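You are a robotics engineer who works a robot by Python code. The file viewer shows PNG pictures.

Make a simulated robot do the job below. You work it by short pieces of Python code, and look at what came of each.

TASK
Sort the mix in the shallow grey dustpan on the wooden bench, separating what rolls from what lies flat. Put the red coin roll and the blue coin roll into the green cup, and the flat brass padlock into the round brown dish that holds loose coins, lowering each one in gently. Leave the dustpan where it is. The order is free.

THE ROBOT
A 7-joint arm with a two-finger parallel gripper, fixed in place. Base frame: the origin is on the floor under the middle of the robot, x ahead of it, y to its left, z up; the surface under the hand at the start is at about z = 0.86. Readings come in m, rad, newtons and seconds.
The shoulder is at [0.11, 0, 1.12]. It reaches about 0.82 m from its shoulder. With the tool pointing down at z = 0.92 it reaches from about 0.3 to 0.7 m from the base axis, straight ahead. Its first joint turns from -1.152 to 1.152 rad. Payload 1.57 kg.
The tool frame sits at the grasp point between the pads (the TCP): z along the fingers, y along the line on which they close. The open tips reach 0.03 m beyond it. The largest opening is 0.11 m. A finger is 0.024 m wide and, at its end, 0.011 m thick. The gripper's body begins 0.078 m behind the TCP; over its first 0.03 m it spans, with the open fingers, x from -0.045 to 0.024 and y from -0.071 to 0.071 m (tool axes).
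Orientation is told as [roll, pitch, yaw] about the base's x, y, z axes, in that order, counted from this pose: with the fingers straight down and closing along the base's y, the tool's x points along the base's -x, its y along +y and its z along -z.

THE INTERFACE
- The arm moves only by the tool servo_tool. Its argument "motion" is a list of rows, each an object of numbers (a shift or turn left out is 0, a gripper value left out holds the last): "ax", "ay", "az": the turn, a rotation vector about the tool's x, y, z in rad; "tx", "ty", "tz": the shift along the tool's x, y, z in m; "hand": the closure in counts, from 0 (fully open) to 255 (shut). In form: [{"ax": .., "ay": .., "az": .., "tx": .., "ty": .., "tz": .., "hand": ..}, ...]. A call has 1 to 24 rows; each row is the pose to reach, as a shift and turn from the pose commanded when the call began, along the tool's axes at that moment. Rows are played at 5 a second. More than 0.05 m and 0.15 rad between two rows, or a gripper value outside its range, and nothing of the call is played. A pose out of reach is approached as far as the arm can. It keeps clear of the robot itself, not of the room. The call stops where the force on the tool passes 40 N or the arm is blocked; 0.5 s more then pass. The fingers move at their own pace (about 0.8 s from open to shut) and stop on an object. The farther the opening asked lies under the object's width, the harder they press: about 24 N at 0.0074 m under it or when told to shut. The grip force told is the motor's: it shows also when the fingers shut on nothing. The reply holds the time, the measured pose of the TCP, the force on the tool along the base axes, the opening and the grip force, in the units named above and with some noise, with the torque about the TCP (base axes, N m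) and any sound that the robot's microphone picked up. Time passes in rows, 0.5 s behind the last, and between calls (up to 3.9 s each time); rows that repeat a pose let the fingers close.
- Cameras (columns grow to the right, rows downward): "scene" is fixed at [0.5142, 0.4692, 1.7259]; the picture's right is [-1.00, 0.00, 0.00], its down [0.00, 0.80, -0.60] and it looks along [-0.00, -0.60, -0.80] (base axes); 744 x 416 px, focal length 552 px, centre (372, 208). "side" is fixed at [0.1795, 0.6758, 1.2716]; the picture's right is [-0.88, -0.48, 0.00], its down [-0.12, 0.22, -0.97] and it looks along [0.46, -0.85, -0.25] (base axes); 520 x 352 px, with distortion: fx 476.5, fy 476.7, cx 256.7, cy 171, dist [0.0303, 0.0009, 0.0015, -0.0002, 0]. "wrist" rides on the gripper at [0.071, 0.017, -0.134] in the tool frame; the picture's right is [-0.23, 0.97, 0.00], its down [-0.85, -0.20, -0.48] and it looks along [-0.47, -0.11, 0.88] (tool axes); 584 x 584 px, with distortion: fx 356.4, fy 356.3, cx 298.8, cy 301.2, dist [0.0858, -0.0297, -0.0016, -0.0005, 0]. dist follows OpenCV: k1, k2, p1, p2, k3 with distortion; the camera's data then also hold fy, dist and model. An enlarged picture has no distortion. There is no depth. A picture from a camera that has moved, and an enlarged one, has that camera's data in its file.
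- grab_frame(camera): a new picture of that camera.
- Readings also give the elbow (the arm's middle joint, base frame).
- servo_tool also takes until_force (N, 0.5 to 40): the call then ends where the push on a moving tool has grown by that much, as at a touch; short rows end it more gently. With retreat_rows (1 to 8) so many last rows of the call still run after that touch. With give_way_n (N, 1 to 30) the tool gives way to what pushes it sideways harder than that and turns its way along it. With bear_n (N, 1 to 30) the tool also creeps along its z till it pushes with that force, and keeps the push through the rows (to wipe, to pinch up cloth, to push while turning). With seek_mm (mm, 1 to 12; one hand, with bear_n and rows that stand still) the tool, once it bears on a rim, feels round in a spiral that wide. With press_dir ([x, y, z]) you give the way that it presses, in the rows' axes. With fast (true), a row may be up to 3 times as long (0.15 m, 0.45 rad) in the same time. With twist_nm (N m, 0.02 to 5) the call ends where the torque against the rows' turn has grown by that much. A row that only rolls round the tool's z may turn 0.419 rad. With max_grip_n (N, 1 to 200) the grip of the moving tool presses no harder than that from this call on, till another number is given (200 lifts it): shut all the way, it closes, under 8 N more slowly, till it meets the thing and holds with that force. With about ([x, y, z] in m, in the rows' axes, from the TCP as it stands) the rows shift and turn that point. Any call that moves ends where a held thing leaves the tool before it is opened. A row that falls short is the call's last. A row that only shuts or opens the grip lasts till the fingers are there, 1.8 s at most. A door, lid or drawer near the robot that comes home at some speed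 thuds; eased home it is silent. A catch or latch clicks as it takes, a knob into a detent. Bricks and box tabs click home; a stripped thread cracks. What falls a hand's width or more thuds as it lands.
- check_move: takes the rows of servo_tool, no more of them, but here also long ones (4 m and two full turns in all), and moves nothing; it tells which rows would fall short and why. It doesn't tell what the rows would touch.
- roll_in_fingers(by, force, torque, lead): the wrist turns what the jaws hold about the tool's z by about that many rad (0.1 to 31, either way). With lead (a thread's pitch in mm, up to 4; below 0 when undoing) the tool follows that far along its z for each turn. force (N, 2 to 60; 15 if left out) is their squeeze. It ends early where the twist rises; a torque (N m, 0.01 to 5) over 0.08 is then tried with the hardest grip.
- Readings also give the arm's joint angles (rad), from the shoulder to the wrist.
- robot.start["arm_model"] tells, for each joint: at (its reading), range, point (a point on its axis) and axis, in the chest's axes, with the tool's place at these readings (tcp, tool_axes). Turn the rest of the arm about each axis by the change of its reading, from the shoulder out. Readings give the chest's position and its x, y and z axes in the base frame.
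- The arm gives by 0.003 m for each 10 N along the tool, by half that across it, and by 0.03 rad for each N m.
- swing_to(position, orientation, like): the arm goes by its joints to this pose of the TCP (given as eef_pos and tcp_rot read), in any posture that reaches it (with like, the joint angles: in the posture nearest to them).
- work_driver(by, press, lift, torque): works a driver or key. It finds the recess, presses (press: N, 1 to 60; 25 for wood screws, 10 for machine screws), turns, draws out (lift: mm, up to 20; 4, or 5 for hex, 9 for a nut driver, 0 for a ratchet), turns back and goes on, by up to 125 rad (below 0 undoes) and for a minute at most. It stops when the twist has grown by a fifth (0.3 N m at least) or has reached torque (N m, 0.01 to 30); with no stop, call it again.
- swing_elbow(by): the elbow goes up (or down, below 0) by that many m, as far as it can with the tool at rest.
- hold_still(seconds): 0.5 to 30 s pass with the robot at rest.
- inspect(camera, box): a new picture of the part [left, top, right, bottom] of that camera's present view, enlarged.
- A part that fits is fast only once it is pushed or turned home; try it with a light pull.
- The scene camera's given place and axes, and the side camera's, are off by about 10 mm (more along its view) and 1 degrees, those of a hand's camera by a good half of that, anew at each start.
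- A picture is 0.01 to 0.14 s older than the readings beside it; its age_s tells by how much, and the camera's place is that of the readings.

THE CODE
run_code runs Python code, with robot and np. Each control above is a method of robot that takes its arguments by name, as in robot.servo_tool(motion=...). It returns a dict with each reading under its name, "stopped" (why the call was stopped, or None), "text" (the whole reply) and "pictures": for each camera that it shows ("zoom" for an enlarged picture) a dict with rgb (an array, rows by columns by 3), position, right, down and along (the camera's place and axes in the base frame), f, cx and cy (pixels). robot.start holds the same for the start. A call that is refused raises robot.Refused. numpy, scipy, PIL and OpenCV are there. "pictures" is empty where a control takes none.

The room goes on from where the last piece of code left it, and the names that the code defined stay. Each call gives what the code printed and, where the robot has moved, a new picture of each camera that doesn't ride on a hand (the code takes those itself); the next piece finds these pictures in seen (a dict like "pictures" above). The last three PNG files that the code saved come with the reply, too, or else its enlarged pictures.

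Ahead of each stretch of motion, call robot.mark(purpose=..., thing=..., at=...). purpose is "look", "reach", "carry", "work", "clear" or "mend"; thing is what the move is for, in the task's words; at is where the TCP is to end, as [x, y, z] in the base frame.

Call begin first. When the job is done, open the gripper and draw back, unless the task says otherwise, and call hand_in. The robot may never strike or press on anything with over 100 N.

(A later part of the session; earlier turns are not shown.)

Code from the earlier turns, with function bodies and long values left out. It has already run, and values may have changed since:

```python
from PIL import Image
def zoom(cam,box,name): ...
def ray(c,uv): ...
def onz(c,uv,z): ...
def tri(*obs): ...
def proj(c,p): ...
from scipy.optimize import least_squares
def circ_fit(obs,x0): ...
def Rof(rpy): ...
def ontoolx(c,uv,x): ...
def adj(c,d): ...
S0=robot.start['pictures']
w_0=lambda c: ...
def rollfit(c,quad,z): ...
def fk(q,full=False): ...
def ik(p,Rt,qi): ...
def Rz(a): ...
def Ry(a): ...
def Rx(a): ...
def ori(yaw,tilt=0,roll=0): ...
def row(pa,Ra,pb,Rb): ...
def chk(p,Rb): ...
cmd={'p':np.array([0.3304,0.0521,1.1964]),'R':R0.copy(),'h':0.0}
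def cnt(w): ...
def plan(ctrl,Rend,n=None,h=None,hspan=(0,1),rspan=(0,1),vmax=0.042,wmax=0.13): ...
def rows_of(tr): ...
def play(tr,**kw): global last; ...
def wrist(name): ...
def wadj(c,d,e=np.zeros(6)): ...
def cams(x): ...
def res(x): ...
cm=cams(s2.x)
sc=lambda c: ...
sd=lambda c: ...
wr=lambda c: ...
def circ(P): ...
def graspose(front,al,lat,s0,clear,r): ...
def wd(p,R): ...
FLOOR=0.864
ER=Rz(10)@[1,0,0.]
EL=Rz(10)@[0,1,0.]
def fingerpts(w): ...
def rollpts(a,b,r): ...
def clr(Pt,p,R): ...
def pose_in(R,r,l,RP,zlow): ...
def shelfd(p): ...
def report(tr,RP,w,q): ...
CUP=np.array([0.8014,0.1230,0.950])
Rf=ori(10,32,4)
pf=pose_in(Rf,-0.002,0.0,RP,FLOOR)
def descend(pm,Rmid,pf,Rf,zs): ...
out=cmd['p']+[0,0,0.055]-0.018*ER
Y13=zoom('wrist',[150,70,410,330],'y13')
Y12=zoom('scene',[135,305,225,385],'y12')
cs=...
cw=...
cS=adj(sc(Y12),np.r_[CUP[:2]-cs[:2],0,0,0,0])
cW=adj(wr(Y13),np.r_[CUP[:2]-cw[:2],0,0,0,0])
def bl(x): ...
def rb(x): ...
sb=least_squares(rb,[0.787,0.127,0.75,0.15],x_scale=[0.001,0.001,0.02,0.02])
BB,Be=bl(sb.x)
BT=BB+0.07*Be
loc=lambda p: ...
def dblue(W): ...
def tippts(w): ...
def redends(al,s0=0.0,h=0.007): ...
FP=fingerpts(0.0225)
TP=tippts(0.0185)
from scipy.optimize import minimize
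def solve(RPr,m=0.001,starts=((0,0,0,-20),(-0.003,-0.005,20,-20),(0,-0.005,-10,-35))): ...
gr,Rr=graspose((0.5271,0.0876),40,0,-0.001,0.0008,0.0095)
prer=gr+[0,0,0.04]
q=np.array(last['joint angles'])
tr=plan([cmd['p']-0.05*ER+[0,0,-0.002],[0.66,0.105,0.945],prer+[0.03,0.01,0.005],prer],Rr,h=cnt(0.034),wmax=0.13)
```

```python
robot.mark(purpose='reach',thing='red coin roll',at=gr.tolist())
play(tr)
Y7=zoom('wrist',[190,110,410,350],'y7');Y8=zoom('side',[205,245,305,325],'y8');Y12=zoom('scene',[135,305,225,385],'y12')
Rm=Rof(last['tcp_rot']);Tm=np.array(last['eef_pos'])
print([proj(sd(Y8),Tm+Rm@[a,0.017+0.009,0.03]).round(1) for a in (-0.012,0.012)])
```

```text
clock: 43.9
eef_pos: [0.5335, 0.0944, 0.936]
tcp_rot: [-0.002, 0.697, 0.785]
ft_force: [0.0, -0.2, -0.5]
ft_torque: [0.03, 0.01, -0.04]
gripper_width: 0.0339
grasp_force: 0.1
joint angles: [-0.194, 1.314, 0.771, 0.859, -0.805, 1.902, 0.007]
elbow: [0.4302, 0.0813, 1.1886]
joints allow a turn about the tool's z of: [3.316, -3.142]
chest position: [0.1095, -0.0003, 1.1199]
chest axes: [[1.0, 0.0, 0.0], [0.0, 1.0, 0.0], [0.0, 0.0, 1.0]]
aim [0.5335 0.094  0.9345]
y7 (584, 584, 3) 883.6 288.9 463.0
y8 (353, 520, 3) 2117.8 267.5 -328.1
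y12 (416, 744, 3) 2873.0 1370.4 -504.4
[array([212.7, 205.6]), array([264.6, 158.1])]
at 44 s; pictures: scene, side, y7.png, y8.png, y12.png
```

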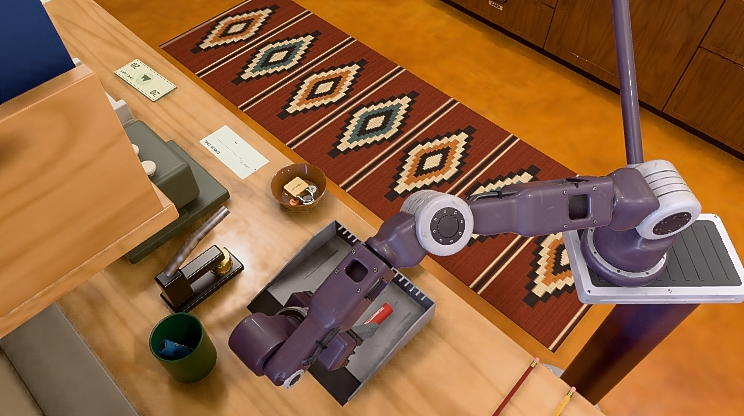

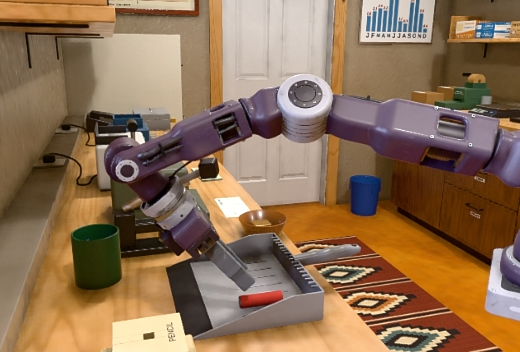

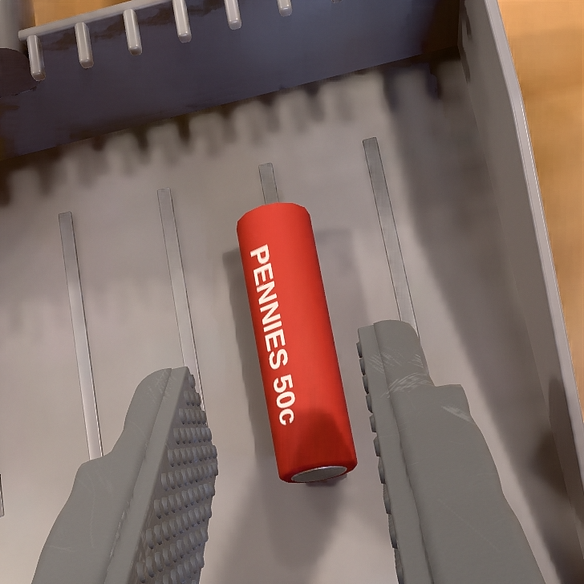

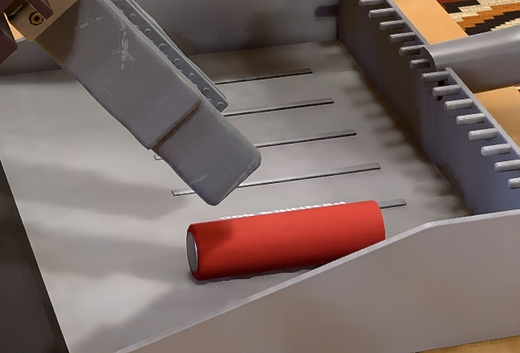

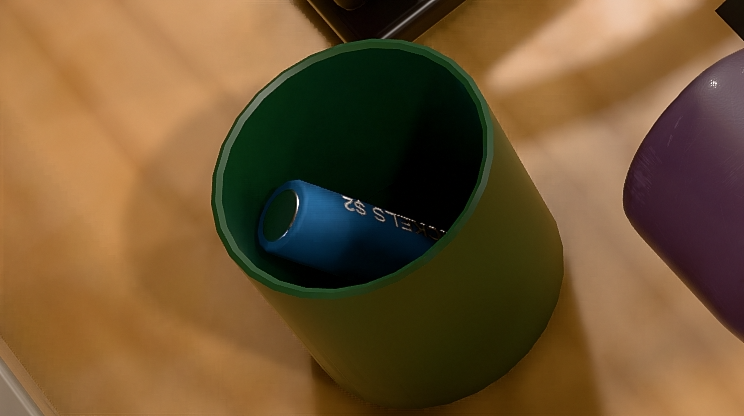

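```python
b_,f_=rollfit(wr(Y7),[(237,222),(308,210),(357,461),(279,476)],0.8727)
fr=(f_[:2]+np.array([0.5271,0.0876]))/2
gr,Rr=graspose(fr,40,0,-0.0025,0.0006,0.0095);print(fr,gr)
if np.linalg.norm(fr-[0.5271,0.0876])<0.002:
    robot.mark(purpose='reach',thing='red coin roll',at=gr.tolist())
    play(plan([gr],Rr,n=9,h=cnt(0.030)),until_force=4)
    if not last['stopped']:
        play([(gr,Rr,cnt(0.022)),(gr,Rr,cnt(0.014)),(gr,Rr,255.)])
Y9=zoom('wrist',[190,110,410,350],'y9');Y8=zoom('side',[205,245,305,325],'y8')
```

```text
back [0.4767 0.0402 0.8727] front [0.5256 0.0888 0.8727] L 0.0689 yaw 44.8 d 0.0190 0.0196
[0.5264 0.0882] [0.5317 0.0936 0.8943]
clock: 46.2
eef_pos: [0.5313, 0.0933, 0.896]
tcp_rot: [-0.004, 0.698, 0.784]
ft_force: [0.0, 0.3, 0.2]
ft_torque: [-0.01, -0.01, 0.0]
gripper_width: 0.031
grasp_force: 0.1
joint angles: [-0.195, 1.379, 0.745, 0.871, -0.817, 1.827, 0.019]
elbow: [0.4297, 0.0823, 1.164]
joints allow a turn about the tool's z of: [3.316, -3.142]
chest position: [0.1095, -0.0003, 1.1199]
chest axes: [[1.0, 0.0, 0.0], [0.0, 1.0, 0.0], [0.0, 0.0, 1.0]]
aim [0.5317 0.0936 0.8943]
clock: 47.8
eef_pos: [0.5314, 0.0933, 0.8959]
tcp_rot: [-0.004, 0.698, 0.784]
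ft_force: [0.2, 0.4, 0.8]
mean force: [0.04, 0.02, -0.06]
ft_torque: [0.03, 0.04, 0.03]
gripper_width: 0.0178
grasp_force: 23.8
joint angles: [-0.197, 1.379, 0.745, 0.869, -0.817, 1.829, 0.019]
elbow: [0.4297, 0.0823, 1.164]
joints allow a turn about the tool's z of: [3.316, -3.142]
chest position: [0.1095, -0.0003, 1.1199]
chest axes: [[1.0, 0.0, 0.0], [0.0, 1.0, 0.0], [0.0, 0.0, 1.0]]
aim [0.5317 0.0936 0.8943]
y9 (584, 584, 3) 883.6 288.9 463.0
y8 (353, 520, 3) 2117.8 267.5 -328.1
at 48 s; pictures: scene, side, y9.png, y8.png
```

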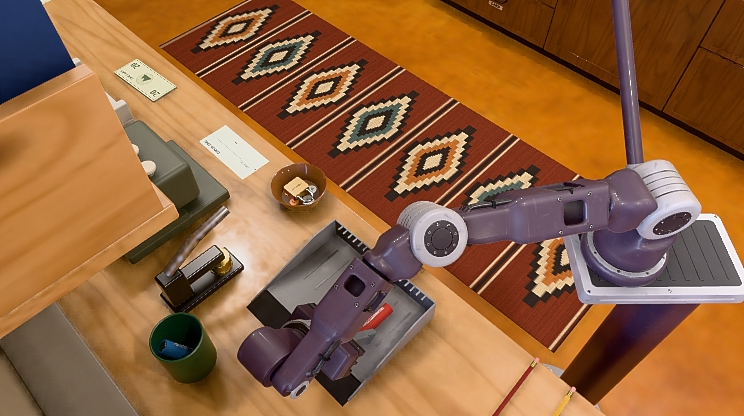

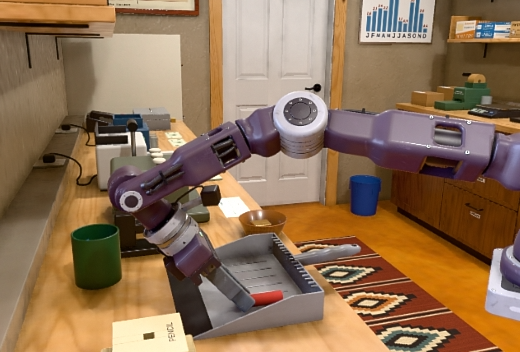

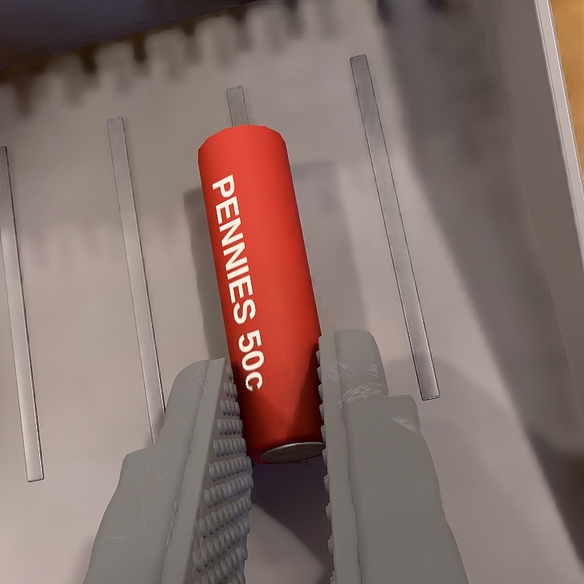

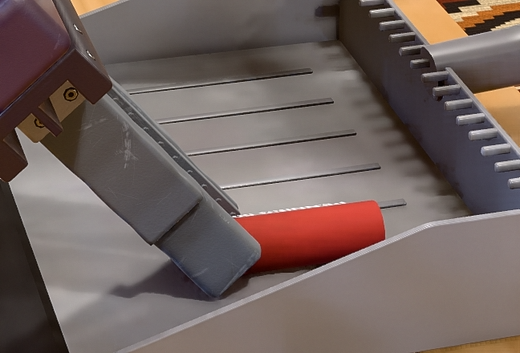

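```python
Tg=np.array(last['eef_pos']);Rgm=Rof(last['tcp_rot'])
b_,f_=rollfit(wr(Y9),[(197,155),(285,139),(336,440),(238,460)],0.8727)
rr_free=Rgm.T@(b_-Tg);rr_held=Rgm.T@(f_-Tg);print('in tool',rr_free,rr_held)
robot.mark(purpose='carry',thing='red coin roll',at=[0.791,0.116,0.95])
play(plan([gr+[0.004,0.001,0.025]],Rr,n=5))
Y10=zoom('wrist',[190,110,410,350],'y10')
e=(rr_free-rr_held)/np.linalg.norm(rr_free-rr_held);mid=(rr_free+rr_held)/2
rr_held=mid-0.035*e;rr_free=mid+0.035*e
RPr=rollpts(rr_held,rr_free,0.0096)
for m in(0.001,0.002):
    x,c,(p,R)=solve(RPr,m);print(m,x.round(1),c.round(1),loc(p+R@rr_held),loc(p+R@rr_free),p,ik(p,R,np.array([-0.04,1.279,0.681,0.801,-0.988,0.723,0.607])))
```

```text
back [0.4764 0.0412 0.8727] front [0.5262 0.0884 0.8727] L 0.0687 yaw 43.5 d 0.0195 0.0202
in tool [0.0431 0.0022 0.0664] [-0.0095  0.0003  0.0223]
clock: 49.2
eef_pos: [0.5355, 0.0948, 0.9209]
tcp_rot: [-0.004, 0.698, 0.787]
ft_force: [0.2, 0.1, -1.5]
ft_torque: [0.02, -0.07, 0.0]
gripper_width: 0.0178
grasp_force: 22.9
joint angles: [-0.206, 1.344, 0.749, 0.836, -0.805, 1.881, -0.005]
elbow: [0.4318, 0.0889, 1.1776]
joints allow a turn about the tool's z of: [3.316, -3.142]
chest position: [0.1095, -0.0003, 1.1199]
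chest axes: [[1.0, 0.0, 0.0], [0.0, 1.0, 0.0], [0.0, 0.0, 1.0]]
aim [0.5357 0.0946 0.9193]
y10 (584, 584, 3) 883.6 288.9 463.0
0.001 [-10.7  -6.6   3.7 -15.5  30.4 -24.2] [ 0.   0.2  0.3 -0.   0. ] [ 0.0086 -0.0074  0.0716] [-0.0161 -0.0215  0.0076] [0.792  0.1147 0.9499] (array([-0.099 ,  1.2782,  0.6373,  0.7699, -1.0697,  0.8435,  0.4458]), np.float64(0.00035105824411834773))
0.002 [-10.7  -5.4   6.2 -19.   31.3 -24.1] [0.  0.3 1.  0.  0. ] [ 0.0088 -0.0075  0.0743] [-0.0159 -0.0202  0.01  ] [0.7918 0.1159 0.9523] (array([-0.1236,  1.2729,  0.5985,  0.7713, -1.0789,  0.8496,  0.5384]), np.float64(0.00022087414664190142))
at 49 s; pictures: scene, side, y10.png
```

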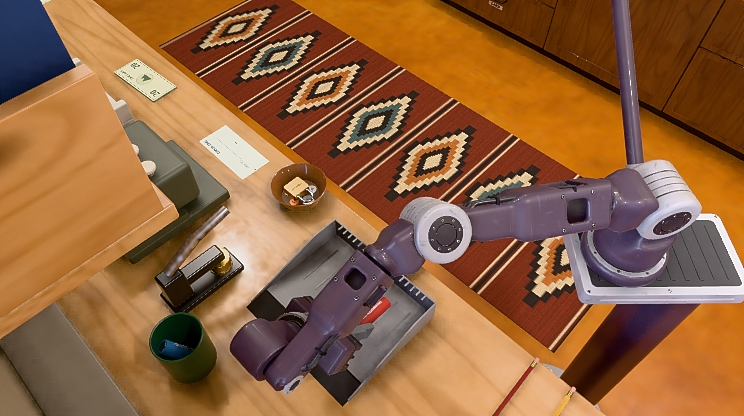

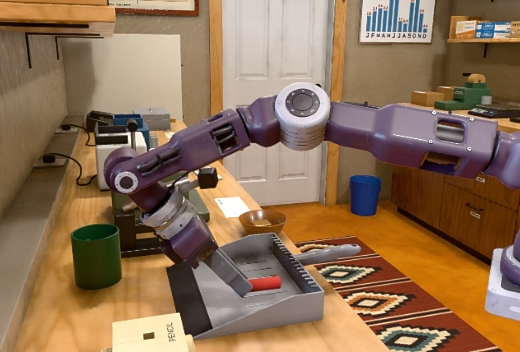

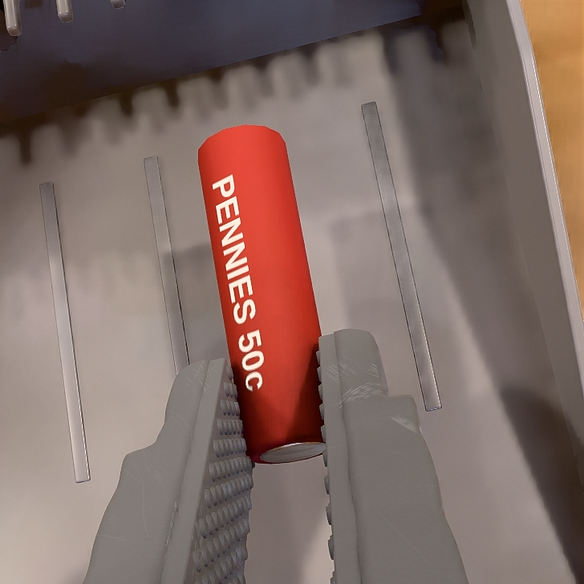

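```python
Rf2=ori(-5.5,31,-24.2);pf2=pose_in(Rf2,-0.0107,-0.0066,RPr,FLOOR+0.002)
Ra2=ori(-2,46,-22);pa2=pose_in(Ra2,-0.016,0.0,RPr,0.964)
q=np.array(last['joint angles'])
tr=plan([[0.65,0.095,0.945],pa2-0.075*ER+[0,-0.005,0.022],pa2],Ra2,wmax=0.125)
print(len(tr),robot.check_move(motion=rows_of(tr))['text']);report(tr,RPr,0.018,q);print(loc(pa2+Ra2@rr_free))
```

```text
18 every row is in reach
[0.5382 0.0946 0.9199] wrist [0.6439 0.2012 1.1032] shelf 0.199 emb 0.265 roll 0.2240 low 0.886 fing 0.1691 q4 0.82 e 0.0
[0.5453 0.0946 0.9217] wrist [0.6451 0.1982 1.11  ] shelf 0.192 emb 0.261 roll 0.2163 low 0.885 fing 0.1640 q4 0.83 e 0.0
[0.5562 0.0947 0.925 ] wrist [0.6465 0.1934 1.1207] shelf 0.180 emb 0.253 roll 0.2042 low 0.885 fing 0.1568 q4 0.83 e 0.0
[0.5702 0.0949 0.9303] wrist [0.6474 0.1871 1.1345] shelf 0.165 emb 0.244 roll 0.1885 low 0.885 fing 0.1486 q4 0.85 e 0.0
[0.5866 0.0953 0.9378] wrist [0.6471 0.1797 1.1508] shelf 0.149 emb 0.234 roll 0.1700 low 0.887 fing 0.1410 q4 0.88 e 0.0
[0.6044 0.0959 0.9475] wrist [0.6452 0.1714 1.1684] shelf 0.132 emb 0.224 roll 0.1497 low 0.890 fing 0.1318 q4 0.92 e 0.0
[0.623  0.0967 0.9593] wrist [0.6415 0.1628 1.1862] shelf 0.116 emb 0.211 roll 0.1282 low 0.896 fing 0.1190 q4 0.97 e 0.0
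[0.642  0.0979 0.9727] wrist [0.6361 0.1542 1.2029] shelf 0.104 emb 0.199 roll 0.1062 low 0.904 fing 0.1034 q4 1.03 e 0.0
[0.6609 0.0994 0.9872] wrist [0.6298 0.1461 1.2174] shelf 0.096 emb 0.190 roll 0.0848 low 0.914 fing 0.0835 q4 1.09 e 0.0
[0.6796 0.1012 1.0018] wrist [0.6232 0.139  1.2289] shelf 0.093 emb 0.184 roll 0.0677 low 0.925 fing 0.0687 q4 1.15 e 0.0
[0.6981 0.1035 1.0157] wrist [0.6174 0.1332 1.2366] shelf 0.094 emb 0.181 roll 0.0577 low 0.937 fing 0.0624 q4 1.20 e 0.0
[0.7163 0.1061 1.028 ] wrist [0.6131 0.1289 1.2401] shelf 0.096 emb 0.182 roll 0.0451 low 0.947 fing 0.0580 q4 1.24 e 0.0
[0.734  0.1091 1.0374] wrist [0.611  0.1263 1.2393] shelf 0.099 emb 0.184 roll 0.0281 low 0.956 fing 0.0582 q4 1.27 e 0.0
[0.7507 0.1123 1.0433] wrist [0.611  0.1252 1.2343] shelf 0.102 emb 0.189 roll 0.0135 low 0.962 fing 0.0577 q4 1.29 e 0.0
[0.7652 0.1154 1.0453] wrist [0.6123 0.1251 1.2261] shelf 0.106 emb 0.193 roll 0.0166 low 0.965 fing 0.0601 q4 1.30 e 0.0
[0.7763 0.118  1.0447] wrist [0.6138 0.1255 1.2171] shelf 0.110 emb 0.197 roll 0.0207 low 0.965 fing 0.0623 q4 1.31 e 0.0
[0.7832 0.1196 1.0433] wrist [0.6149 0.126  1.21  ] shelf 0.114 emb 0.200 roll 0.0214 low 0.964 fing 0.0633 q4 1.31 e 0.0
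[0.7856 0.1202 1.0427] wrist [0.6153 0.1262 1.2073] shelf 0.116 emb 0.201 roll 0.0209 low 0.964 fing 0.0632 q4 1.31 e 0.0
[ 0.     -0.018   0.1025]
at 49 s; pictures: scene, side
```

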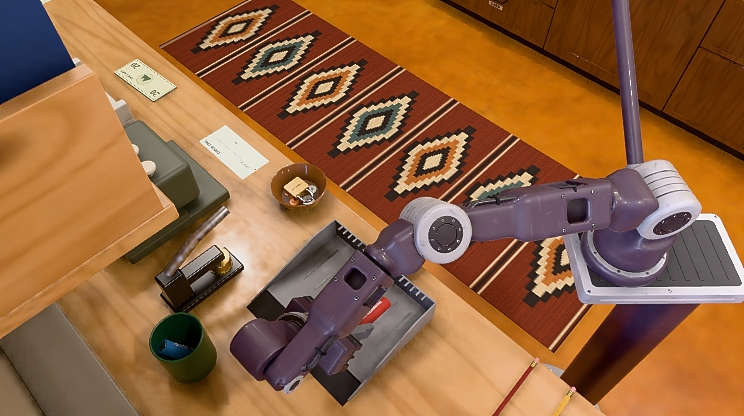

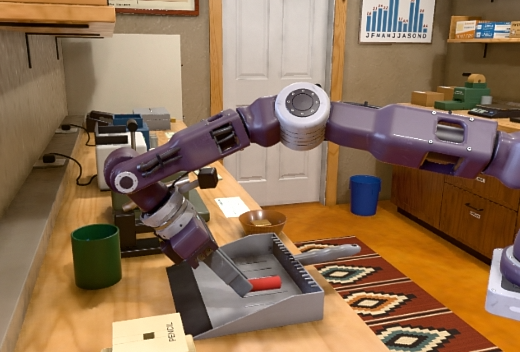

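```python
robot.mark(purpose='carry',thing='red coin roll',at=pf2.tolist())
play(tr)
Y13=zoom('wrist',[170,50,430,310],'y13');Y11=zoom('side',[30,150,170,300],'y11');Y12=zoom('scene',[100,270,260,395],'y12')
Rm=Rof(last['tcp_rot']);Tm=np.array(last['eef_pos'])
print('held end scene',proj(sc(Y12),Tm+Rm@rr_held),'free',proj(sc(Y12),Tm+Rm@rr_free),'side free',proj(sd(Y11),Tm+Rm@rr_free))
```

```text
clock: 53.3
eef_pos: [0.7847, 0.12, 1.0439]
tcp_rot: [-0.374, -0.731, 0.496]
ft_force: [0.1, -1.1, -2.3]
ft_torque: [0.05, 0.02, -0.01]
gripper_width: 0.0178
grasp_force: 23.4
joint angles: [-0.049, 0.956, 0.443, 1.323, -1.506, 0.497, 1.079]
elbow: [0.3979, 0.0249, 1.2954]
joints allow a turn about the tool's z of: [3.316, -4.014]
chest position: [0.1095, -0.0003, 1.1199]
chest axes: [[1.0, 0.0, 0.0], [0.0, 1.0, 0.0], [0.0, 0.0, 1.0]]
aim [0.7856 0.1202 1.0427]
y13 (584, 584, 3) 809.3 289.1 557.1
y11 (353, 520, 3) 1126.9 628.2 49.6
y12 (416, 744, 3) 1838.8 1011.0 -206.3
held end scene [281.0926 138.5095] free [346.2014 168.7349] side free [259.6652 160.7817]
at 53 s; pictures: scene, side, y13.png, y11.png, y12.png
```

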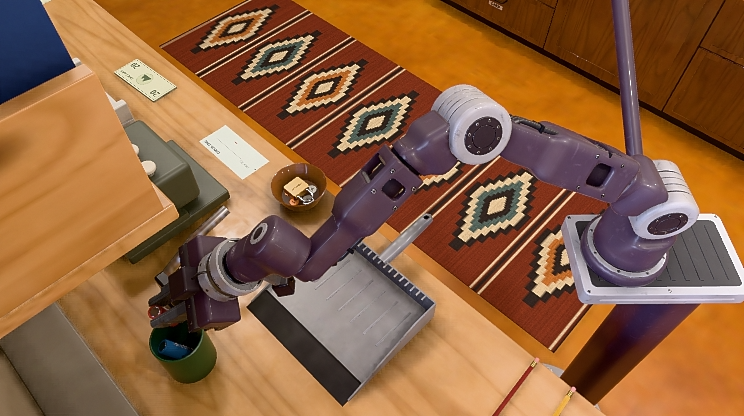

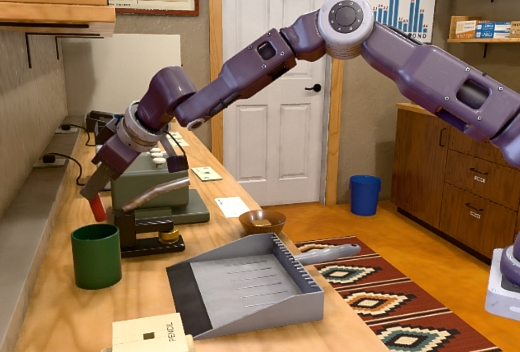

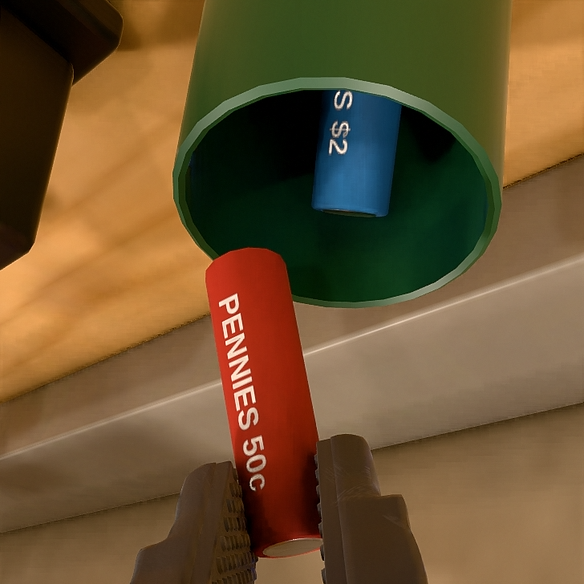

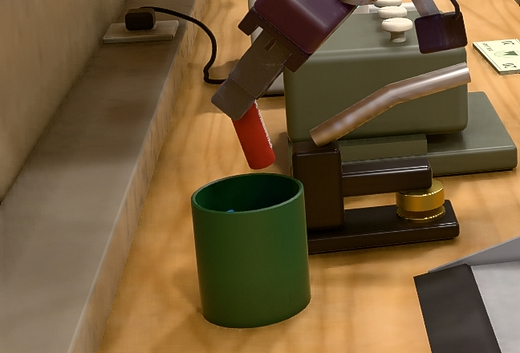

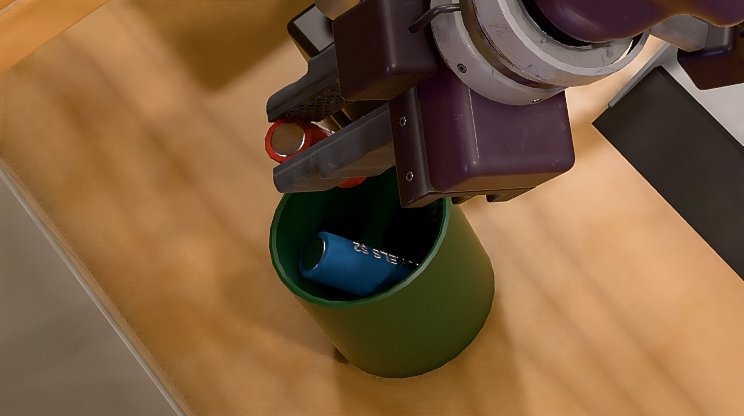

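```python
for z in(0.949,0.95):
    cw2=circ([onz(wr(Y13),k_,z) for k_ in [(172,180),(180,148),(200,120),(235,96),(275,81),(320,76),(370,79),(420,96),(465,127),(494,167),(502,208),(490,243),(460,277),(410,300),(350,308),(300,303),(195,243),(177,212)]])[0];print(z,cw2)
CUP=np.array([0.8016,0.1232,0.95])
cW2=adj(wr(Y13),np.r_[CUP[:2]-cw2[:2],0,0,0,0])
cS=adj(cS,np.array([0.0002,0.0002,0,0,0,0]));cW=adj(cW,np.array([0.0002,0.0002,0,0,0,0]))
def rb2(x):
    B,e=bl(x);r=list(rb(x)/1000)
    for c,uvs in((cW2,[(321,92),(312,200),(402,104),(389,208)]),(cS,[(302,180)])):
        for uv in uvs:
            o,d=ray(c,uv);n=np.cross(d,e);r.append(abs((B-o)@n)/np.linalg.norm(n)-0.0107)
    o,d=ray(cW2,(350,211));r+=list(np.cross(B+0.07*e-o,d))
    return np.array(r)*1000
sb=least_squares(rb2,sb.x,x_scale=[0.001,0.001,0.02,0.02]);BB,Be=bl(sb.x);BT=BB+0.07*Be
print(np.degrees(sb.x[2:]),sb.fun.round(1),loc(BB),loc(BT))
x,c,(pS,RS_)=solve(RPr,0.001,starts=((-0.01,-0.006,-15,-24),(-0.01,-0.004,-25,-30),(-0.01,-0.007,-5,-15)));print(x.round(1),c.round(1),loc(pS+RS_@rr_held),loc(pS+RS_@rr_free),pS)
Rmid2=ori(10+x[3],x[4]+3,x[5]);pm2=pose_in(Rmid2,x[0]/1000-0.002,x[1]/1000+0.001,RPr,FLOOR+0.04)
tr=plan([pm2],Rmid2,n=8)
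tr2=descend(pm2,Rmid2,pS,RS_,np.arange(pm2[2]-0.004,pS[2]-0.006,-0.004))
print(robot.check_move(motion=rows_of(tr+tr2))['text'])
for p,R,h in tr+tr2:print(p,'roll-cup %.4f roll-blue %.4f fing-cup %.4f fing-blue %.4f'%(clr(RPr,p,R),dblue(RPr@R.T+p),clr(fingerpts(0.018),p,R),dblue(TP@R.T+p)))
```

```text
0.949 [0.805  0.1251 0.04  ]
0.95 [0.8038 0.1251 0.0397]
[35.6001  3.3208] [-0.4 -0.6 -0.2 -0.3 -0.3 -0.2  0.5  0.   0.9 -0.1  0.4 -0.   0.1 -0.
  0.8  0.3  0.   0.1  0.4 -0.  -0.1 -0. ] [-0.0136  0.0056  0.0059] [0.0269 0.0008 0.0628]
[-10.6  -7.    4.1 -11.8  30.  -23.8] [0.  0.2 0.  0.3 0. ] [ 0.0086 -0.0067  0.0718] [-0.0157 -0.0219  0.008 ] [0.7924 0.1144 0.9503]
every row is in reach
[0.7858 0.12   1.0402] roll-cup 0.0186 roll-blue 0.0330 fing-cup 0.0610 fing-blue 0.0770
[0.7864 0.1194 1.0338] roll-cup 0.0129 roll-blue 0.0279 fing-cup 0.0550 fing-blue 0.0708
[0.7871 0.1186 1.0247] roll-cup 0.0080 roll-blue 0.0226 fing-cup 0.0470 fing-blue 0.0624
[0.7879 0.1176 1.0143] roll-cup 0.0068 roll-blue 0.0194 fing-cup 0.0385 fing-blue 0.0531
[0.7888 0.1167 1.0039] roll-cup 0.0053 roll-blue 0.0167 fing-cup 0.0289 fing-blue 0.0446
[0.7895 0.1159 0.9948] roll-cup 0.0039 roll-blue 0.0146 fing-cup 0.0194 fing-blue 0.0375
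[0.7901 0.1153 0.9884] roll-cup 0.0028 roll-blue 0.0135 fing-cup 0.0129 fing-blue 0.0320
[0.7902 0.1151 0.9859] roll-cup 0.0024 roll-blue 0.0130 fing-cup 0.0106 fing-blue 0.0299
[0.7906 0.115  0.9819] roll-cup 0.0022 roll-blue 0.0117 fing-cup 0.0072 fing-blue 0.0264
[0.7909 0.1149 0.9779] roll-cup 0.0021 roll-blue 0.0103 fing-cup 0.0052 fing-blue 0.0229
[0.7912 0.1148 0.9739] roll-cup 0.0019 roll-blue 0.0089 fing-cup 0.0050 fing-blue 0.0193
[0.7915 0.1147 0.9699] roll-cup 0.0017 roll-blue 0.0075 fing-cup 0.0049 fing-blue 0.0159
[0.7918 0.1146 0.9659] roll-cup 0.0016 roll-blue 0.0061 fing-cup 0.0048 fing-blue 0.0121
[0.7921 0.1145 0.9619] roll-cup 0.0014 roll-blue 0.0046 fing-cup 0.0044 fing-blue 0.0086
[0.7924 0.1144 0.9579] roll-cup 0.0012 roll-blue 0.0030 fing-cup 0.0039 fing-blue 0.0057
[0.7924 0.1144 0.9539] roll-cup 0.0012 roll-blue 0.0014 fing-cup 0.0032 fing-blue 0.0034
[0.7924 0.1144 0.9499] roll-cup 0.0012 roll-blue -0.0002 fing-cup 0.0022 fing-blue 0.0011
[0.7924 0.1144 0.9459] roll-cup 0.0012 roll-blue -0.0018 fing-cup -0.0017 fing-blue -0.0012
at 53 s; pictures: scene, side
```

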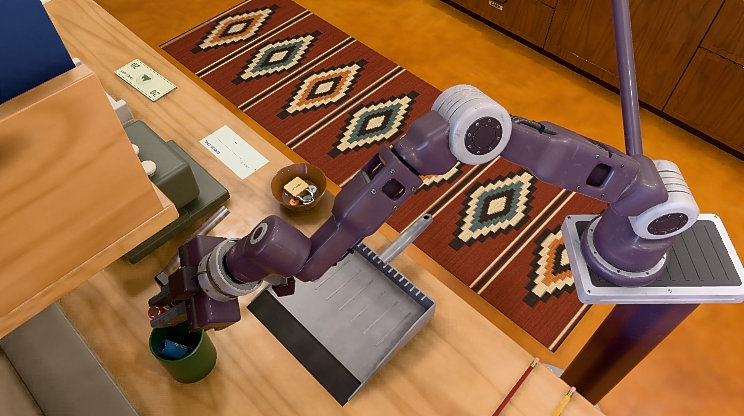

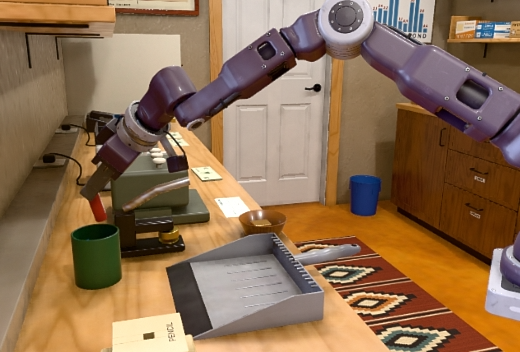

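```python
pm2=pose_in(Rmid2,x[0]/1000-0.0005,x[1]/1000+0.0035,RPr,FLOOR+0.04)
tr=plan([pm2],Rmid2,n=8)
print([ (round(clr(RPr,p,R),4),round(dblue(RPr@R.T+p),4)) for p,R,h in tr])
robot.mark(purpose='carry',thing='red coin roll',at=pS.tolist())
play(tr)
Y13=zoom('wrist',[170,100,450,380],'y13');Y11=zoom('side',[45,180,155,295],'y11');Y12=zoom('scene',[120,295,240,390],'y12')
Rm=Rof(last['tcp_rot']);Tm=np.array(last['eef_pos'])
print('finger corners side',[proj(sd(Y11),Tm+Rm@[a,0.018,0.03]).round(1) for a in (-0.012,0.012)],'scene',[proj(sc(Y12),Tm+Rm@[a,0.018,0.03]).round(1) for a in (-0.012,0.012)],proj(sc(Y12),Tm+Rm@rr_held))
```

```text
[(0.0186, 0.0329), (0.0132, 0.0277), (0.0089, 0.0219), (0.0082, 0.0182), (0.0073, 0.015), (0.0063, 0.0125), (0.0056, 0.0109), (0.0053, 0.0103)]
clock: 55.2
eef_pos: [0.7908, 0.1196, 0.9853]
tcp_rot: [-0.263, -0.526, 0.456]
ft_force: [-0.5, 0.6, -2.0]
ft_torque: [0.03, 0.04, -0.01]
gripper_width: 0.0178
grasp_force: 23.4
joint angles: [-0.044, 1.183, 0.691, 0.923, -1.159, 0.799, 0.494]
elbow: [0.4298, 0.0309, 1.229]
joints allow a turn about the tool's z of: [2.967, -3.491]
chest position: [0.1095, -0.0003, 1.1199]
chest axes: [[1.0, 0.0, 0.0], [0.0, 1.0, 0.0], [0.0, 0.0, 1.0]]
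aim [0.7913 0.1178 0.9859]
y13 (584, 584, 3) 754.5 268.8 416.3
y11 (353, 520, 3) 1468.9 740.3 -27.1
y12 (416, 744, 3) 2419.4 1212.8 -381.0
finger corners side [array([203.5, 144.2]), array([241.7, 165.2])] scene [array([298.9, 217.8]), array([370.6, 206.1])] [302.792  157.8077]
at 55 s; pictures: scene, side, y13.png, y11.png, y12.png
```

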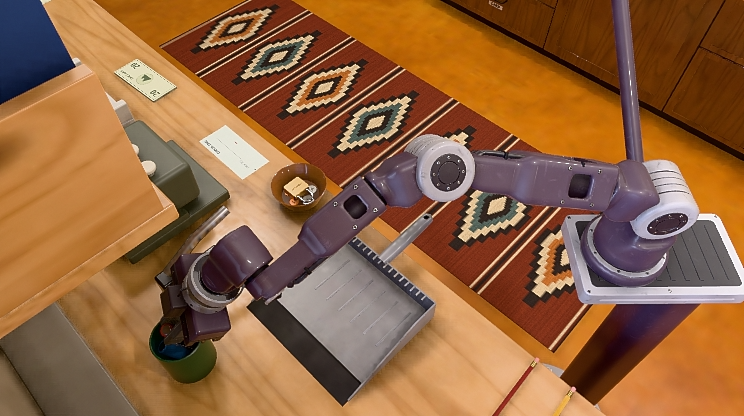

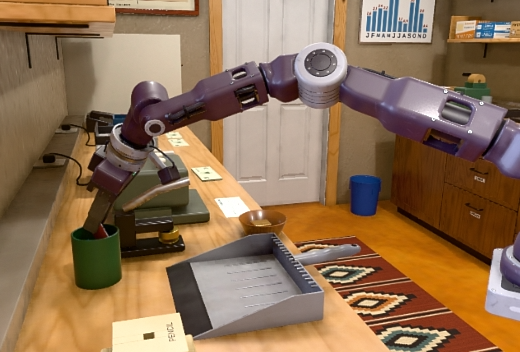

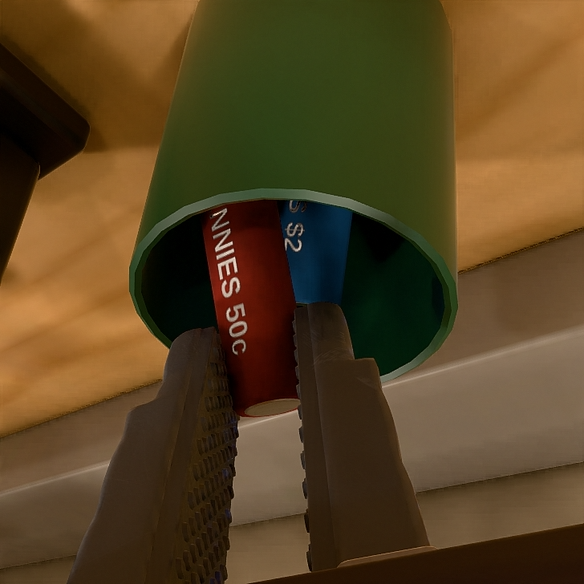

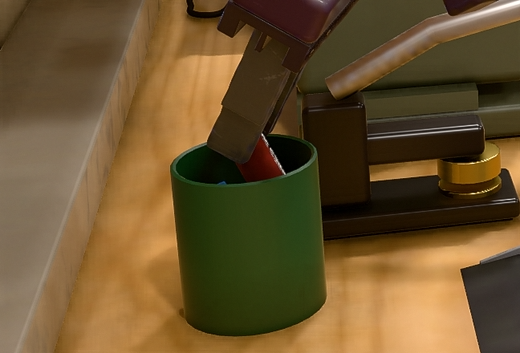

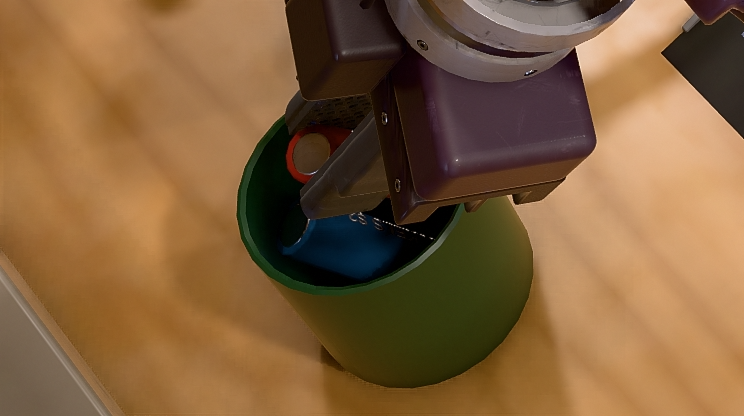

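```python
pT=pS+[0.0005,0.0005,0]
zs=[0.984,0.980,0.976,0.972,0.968,0.964,0.961,0.958,0.956]+list(np.arange(0.9548,0.9425,-0.001))
tr=descend(pm2,Rmid2,pT,RS_,zs);print(len(tr),robot.check_move(motion=rows_of(tr))['text'])
robot.mark(purpose='carry',thing='red coin roll',at=pT.tolist())
play(tr,until_force=1.5)
Y13=zoom('wrist',[160,130,450,420],'y13');Y11=zoom('side',[45,180,155,295],'y11');Y12=zoom('scene',[120,295,240,390],'y12')
Rm=Rof(last['tcp_rot']);Tm=np.array(last['eef_pos']);print('roll low',(RPr@Rm.T+Tm)[:,2].min(),clr(RPr,Tm,Rm),dblue(RPr@Rm.T+Tm),clr(FP,Tm,Rm),dblue(TP@Rm.T+Tm))
```

```text
22 every row is in reach
clock: 59.4
eef_pos: [0.793, 0.1133, 0.9489]
tcp_rot: [-0.229, -0.48, 0.441]
ft_force: [-0.6, -0.3, -0.8]
ft_torque: [0.01, 0.01, 0.03]
gripper_width: 0.0178
grasp_force: 23.8
joint angles: [-0.054, 1.281, 0.719, 0.805, -1.124, 0.836, 0.398]
elbow: [0.4351, 0.0376, 1.196]
joints allow a turn about the tool's z of: [2.967, -3.316]
chest position: [0.1095, -0.0003, 1.1199]
chest axes: [[1.0, 0.0, 0.0], [0.0, 1.0, 0.0], [0.0, 0.0, 1.0]]
stopped in row 18: the force on the tool changed by as much as was asked; the commanded pose now lies on the row's line, as far along as the tool got
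aim [0.793  0.1133 0.9489]
y13 (584, 584, 3) 727.6 279.5 342.9
y11 (353, 520, 3) 1468.9 740.3 -27.1
y12 (416, 744, 3) 2419.4 1212.8 -381.0
roll low 0.8666687604760561 0.0007047881056389954 -0.00014336664015164417 -3.786650350075249e-05 0.0001923866763174492
at 59 s; pictures: scene, side, y13.png, y11.png, y12.png
```

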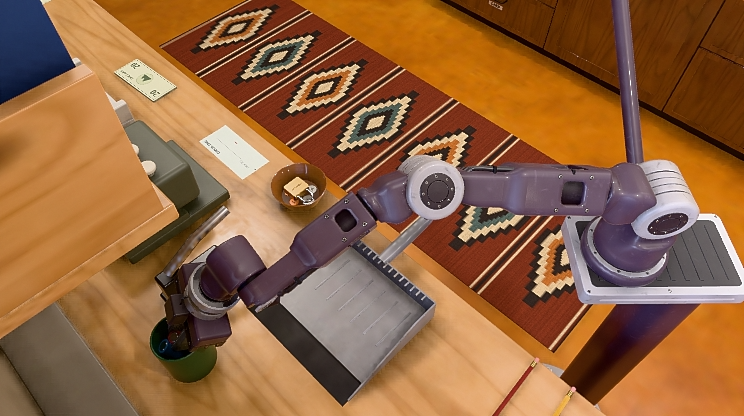

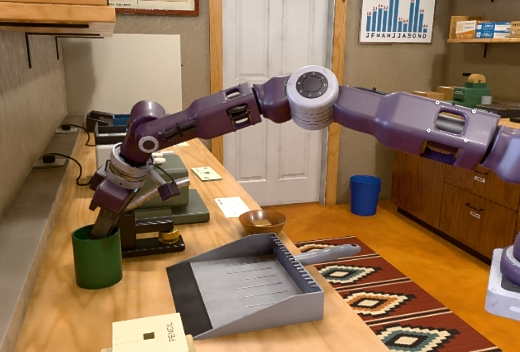

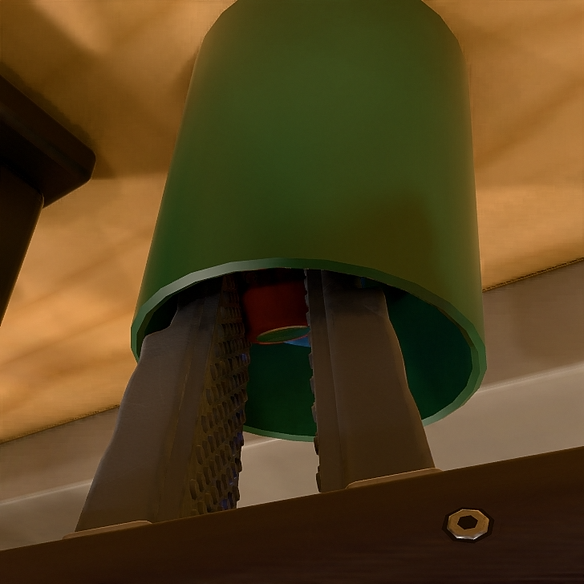

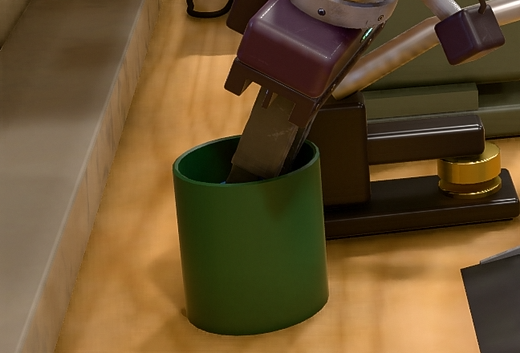

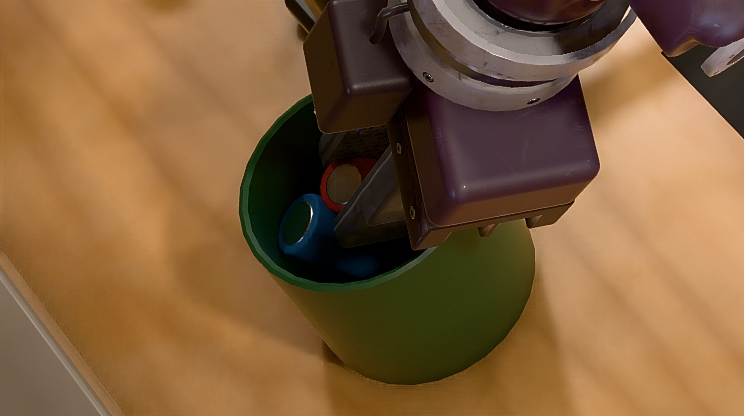

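```python
cmd['p']=np.array([pT[0],pT[1],0.9489]);cmd['R']=RS_
p0=cmd['p'].copy()
end=np.array([0.66,0.07,1.035]);Rend=ori(3,28,-12)
robot.mark(purpose='clear',thing='red coin roll',at=end.tolist())
play([(p0,RS_,cnt(0.022))]*4)
tr=plan([p0+[0.002,0.006,0.05],p0+[0,0.004,0.075],p0+[-0.05,-0.01,0.085],end],Rend,n=16,h=cnt(0.06),hspan=(0.5,1))
c=robot.check_move(motion=rows_of(tr))['text'];print(c);report(tr,TP,0.023,np.array(last['joint angles']))
Y12=zoom('scene',[120,295,240,390],'y12')
```

```text
clock: 60.7
eef_pos: [0.7932, 0.1133, 0.949]
tcp_rot: [-0.227, -0.47, 0.442]
ft_force: [-0.3, 0.9, 0.4]
mean force: [-0.08, 0.16, 0.1]
ft_torque: [-0.02, 0.0, 0.0]
gripper_width: 0.022
grasp_force: 0.1
joint angles: [-0.059, 1.292, 0.733, 0.77, -1.115, 0.86, 0.372]
elbow: [0.4337, 0.0371, 1.191]
joints allow a turn about the tool's z of: [2.967, -3.316]
chest position: [0.1095, -0.0003, 1.1199]
chest axes: [[1.0, 0.0, 0.0], [0.0, 1.0, 0.0], [0.0, 0.0, 1.0]]
aim [0.7929 0.1149 0.9489]
every row is in reach
[0.793  0.1152 0.9511] wrist [0.6748 0.1187 1.1565] shelf 0.138 emb 0.190 roll 0.0051 low 0.916 fing 0.0015 q4 0.76 e 0.0
[0.7932 0.1159 0.9573] wrist [0.6752 0.1192 1.1629] shelf 0.132 emb 0.190 roll 0.0054 low 0.922 fing 0.0034 q4 0.75 e 0.0
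[0.7933 0.1168 0.967 ] wrist [0.6757 0.1196 1.1728] shelf 0.122 emb 0.191 roll 0.0060 low 0.932 fing 0.0041 q4 0.72 e 0.0
[0.7927 0.1176 0.9796] wrist [0.6755 0.1198 1.1857] shelf 0.110 emb 0.193 roll 0.0080 low 0.944 fing 0.0061 q4 0.69 e 0.0
[0.7897 0.1175 0.9943] wrist [0.6731 0.119  1.2006] shelf 0.097 emb 0.194 roll 0.0181 low 0.959 fing 0.0176 q4 0.70 e 0.0
[0.7815 0.1154 1.0085] wrist [0.6656 0.1162 1.2152] shelf 0.087 emb 0.191 roll 0.0276 low 0.973 fing 0.0266 q4 0.80 e 0.0
[0.7678 0.1111 1.019 ] wrist [0.6525 0.111  1.2261] shelf 0.086 emb 0.185 roll 0.0341 low 0.984 fing 0.0337 q4 0.95 e 0.0
[0.7515 0.1055 1.0254] wrist [0.6369 0.1045 1.2329] shelf 0.093 emb 0.179 roll 0.0421 low 0.991 fing 0.0420 q4 1.11 e 0.0
[0.7346 0.0994 1.0294] wrist [0.6206 0.0975 1.2372] shelf 0.104 emb 0.173 roll 0.0529 low 0.995 fing 0.0530 q4 1.25 e 0.0
[0.718  0.0932 1.0318] wrist [0.6047 0.0905 1.2399] shelf 0.118 emb 0.169 roll 0.0632 low 0.997 fing 0.0633 q4 1.37 e 0.0
[0.7025 0.0872 1.0333] wrist [0.5897 0.0837 1.2417] shelf 0.132 emb 0.167 roll 0.0726 low 0.999 fing 0.0725 q4 1.47 e 0.0
[0.6886 0.0817 1.0341] wrist [0.5764 0.0775 1.2429] shelf 0.146 emb 0.166 roll 0.0824 low 1.000 fing 0.0823 q4 1.55 e 0.0
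[0.6768 0.077  1.0346] wrist [0.5651 0.0721 1.2436] shelf 0.157 emb 0.166 roll 0.0916 low 1.000 fing 0.0915 q4 1.62 e 0.0
[0.6678 0.0733 1.0349] wrist [0.5564 0.0679 1.244 ] shelf 0.166 emb 0.166 roll 0.0990 low 1.001 fing 0.0989 q4 1.67 e 0.0
[0.662  0.0709 1.035 ] wrist [0.5509 0.0652 1.2442] shelf 0.172 emb 0.167 roll 0.1040 low 1.001 fing 0.1039 q4 1.71 e 0.0
[0.66  0.07  1.035] wrist [0.5489 0.0642 1.2443] shelf 0.174 emb 0.167 roll 0.1058 low 1.001 fing 0.1057 q4 1.72 e 0.0
y12 (416, 744, 3) 2419.4 1212.8 -381.0
at 61 s; pictures: scene, side, y12.png
```

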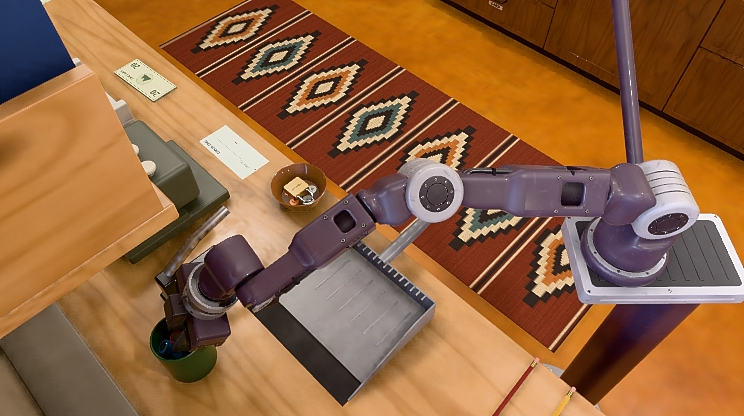

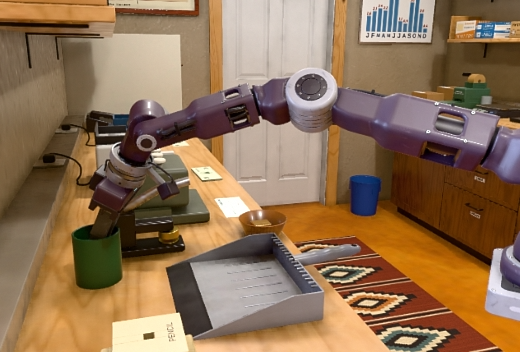

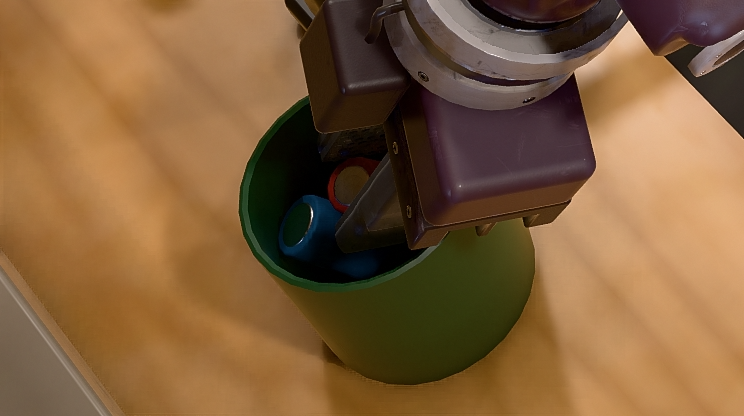

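```python
end=np.array([0.655,0.075,1.025]);Rend=ori(3,38,-20)
tr=plan([p0+[0.002,0.005,0.05],p0+[-0.005,0.003,0.066],p0+[-0.055,-0.01,0.07],end],Rend,n=16,h=cnt(0.08),hspan=(0.5,1))
c=robot.check_move(motion=rows_of(tr))['text']
ms=min(shelfd(p-0.237*R[:,2]) for p,R,h in tr);mf=[round(clr(fingerpts(0.11*(1-h/255)),p,R),4) for p,R,h in tr];print(c,ms,mf)
if 'every row' in c and ms>0.093 and min(mf)>0:
    robot.mark(purpose='clear',thing='red coin roll',at=end.tolist())
    play(tr)
F1=zoom('scene',[135,305,225,385],'f1');F2=zoom('scene',[250,150,350,225],'f2');F3=zoom('side',[150,215,375,350],'f3')
```

```text
every row is in reach 0.10319197940522631 [0.0018, 0.0036, 0.0044, 0.0058, 0.0164, 0.0213, 0.0256, 0.0339, 0.0465, 0.0568, 0.0685, 0.0803, 0.0909, 0.0994, 0.105, 0.107]
clock: 64.2
eef_pos: [0.6538, 0.0762, 1.0249]
tcp_rot: [-0.26, -0.611, 0.489]
ft_force: [-0.4, -0.9, -0.3]
ft_torque: [0.0, -0.02, -0.04]
gripper_width: 0.079
grasp_force: 0.0
joint angles: [0.147, 0.654, 0.401, 1.96, -1.969, 0.288, 1.581]
elbow: [0.334, -0.0242, 1.3723]
joints allow a turn about the tool's z of: [1.745, -5.411]
chest position: [0.1095, -0.0003, 1.1199]
chest axes: [[1.0, 0.0, 0.0], [0.0, 1.0, 0.0], [0.0, 0.0, 1.0]]
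aim [0.655 0.075 1.025]
f1 (416, 744, 3) 2873.0 1370.4 -504.4
f2 (416, 744, 3) 3064.6 771.4 321.7
f3 (353, 520, 3) 1103.4 246.5 -64.7
at 64 s; pictures: scene, side, f1.png, f2.png, f3.png
```

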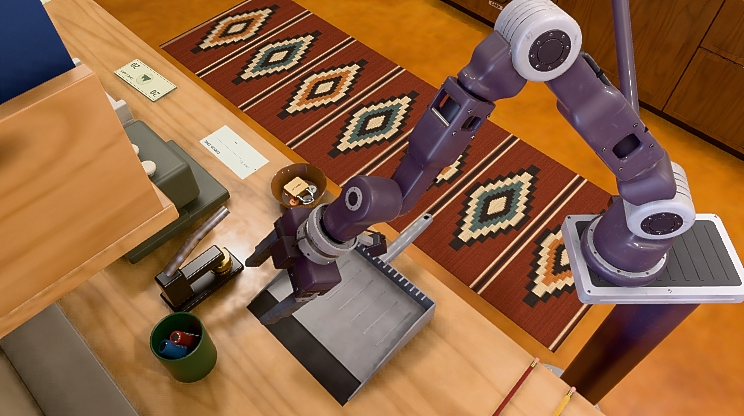

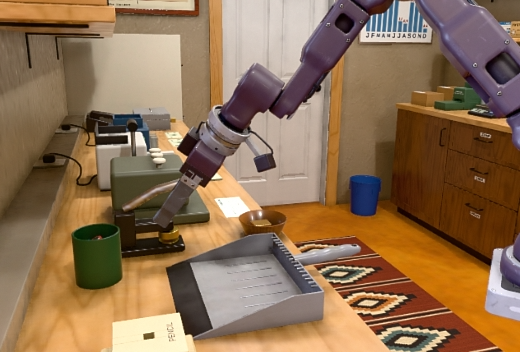

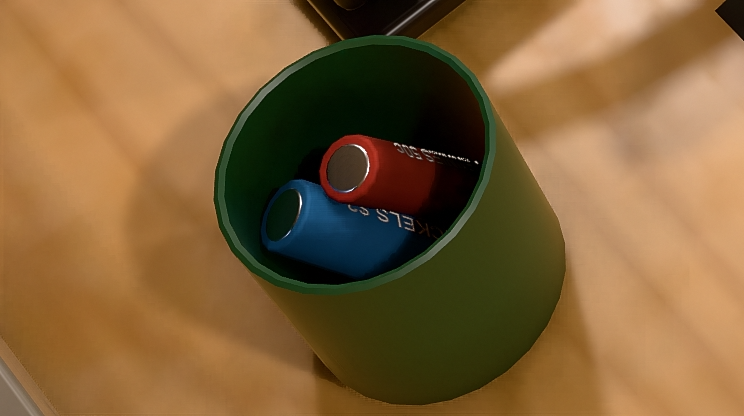

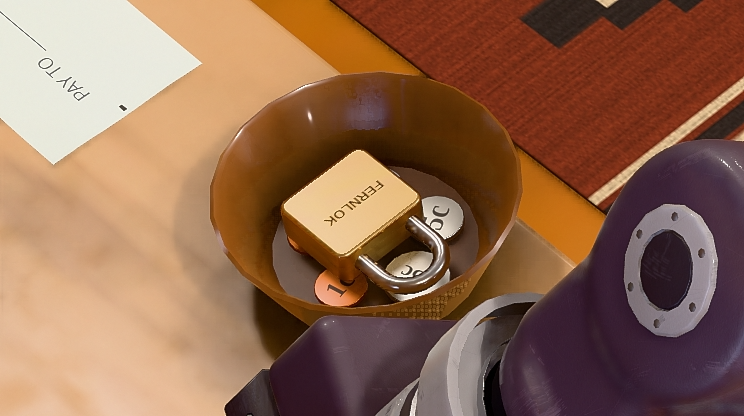

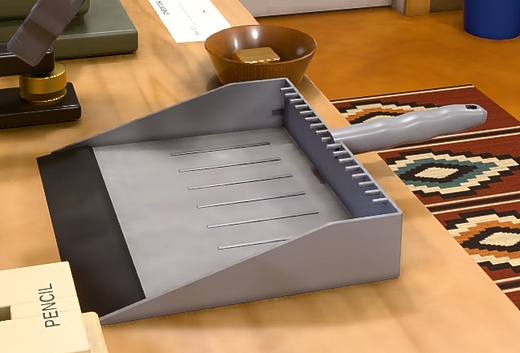

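Request:
hand_in()

```text
Handed in.
```

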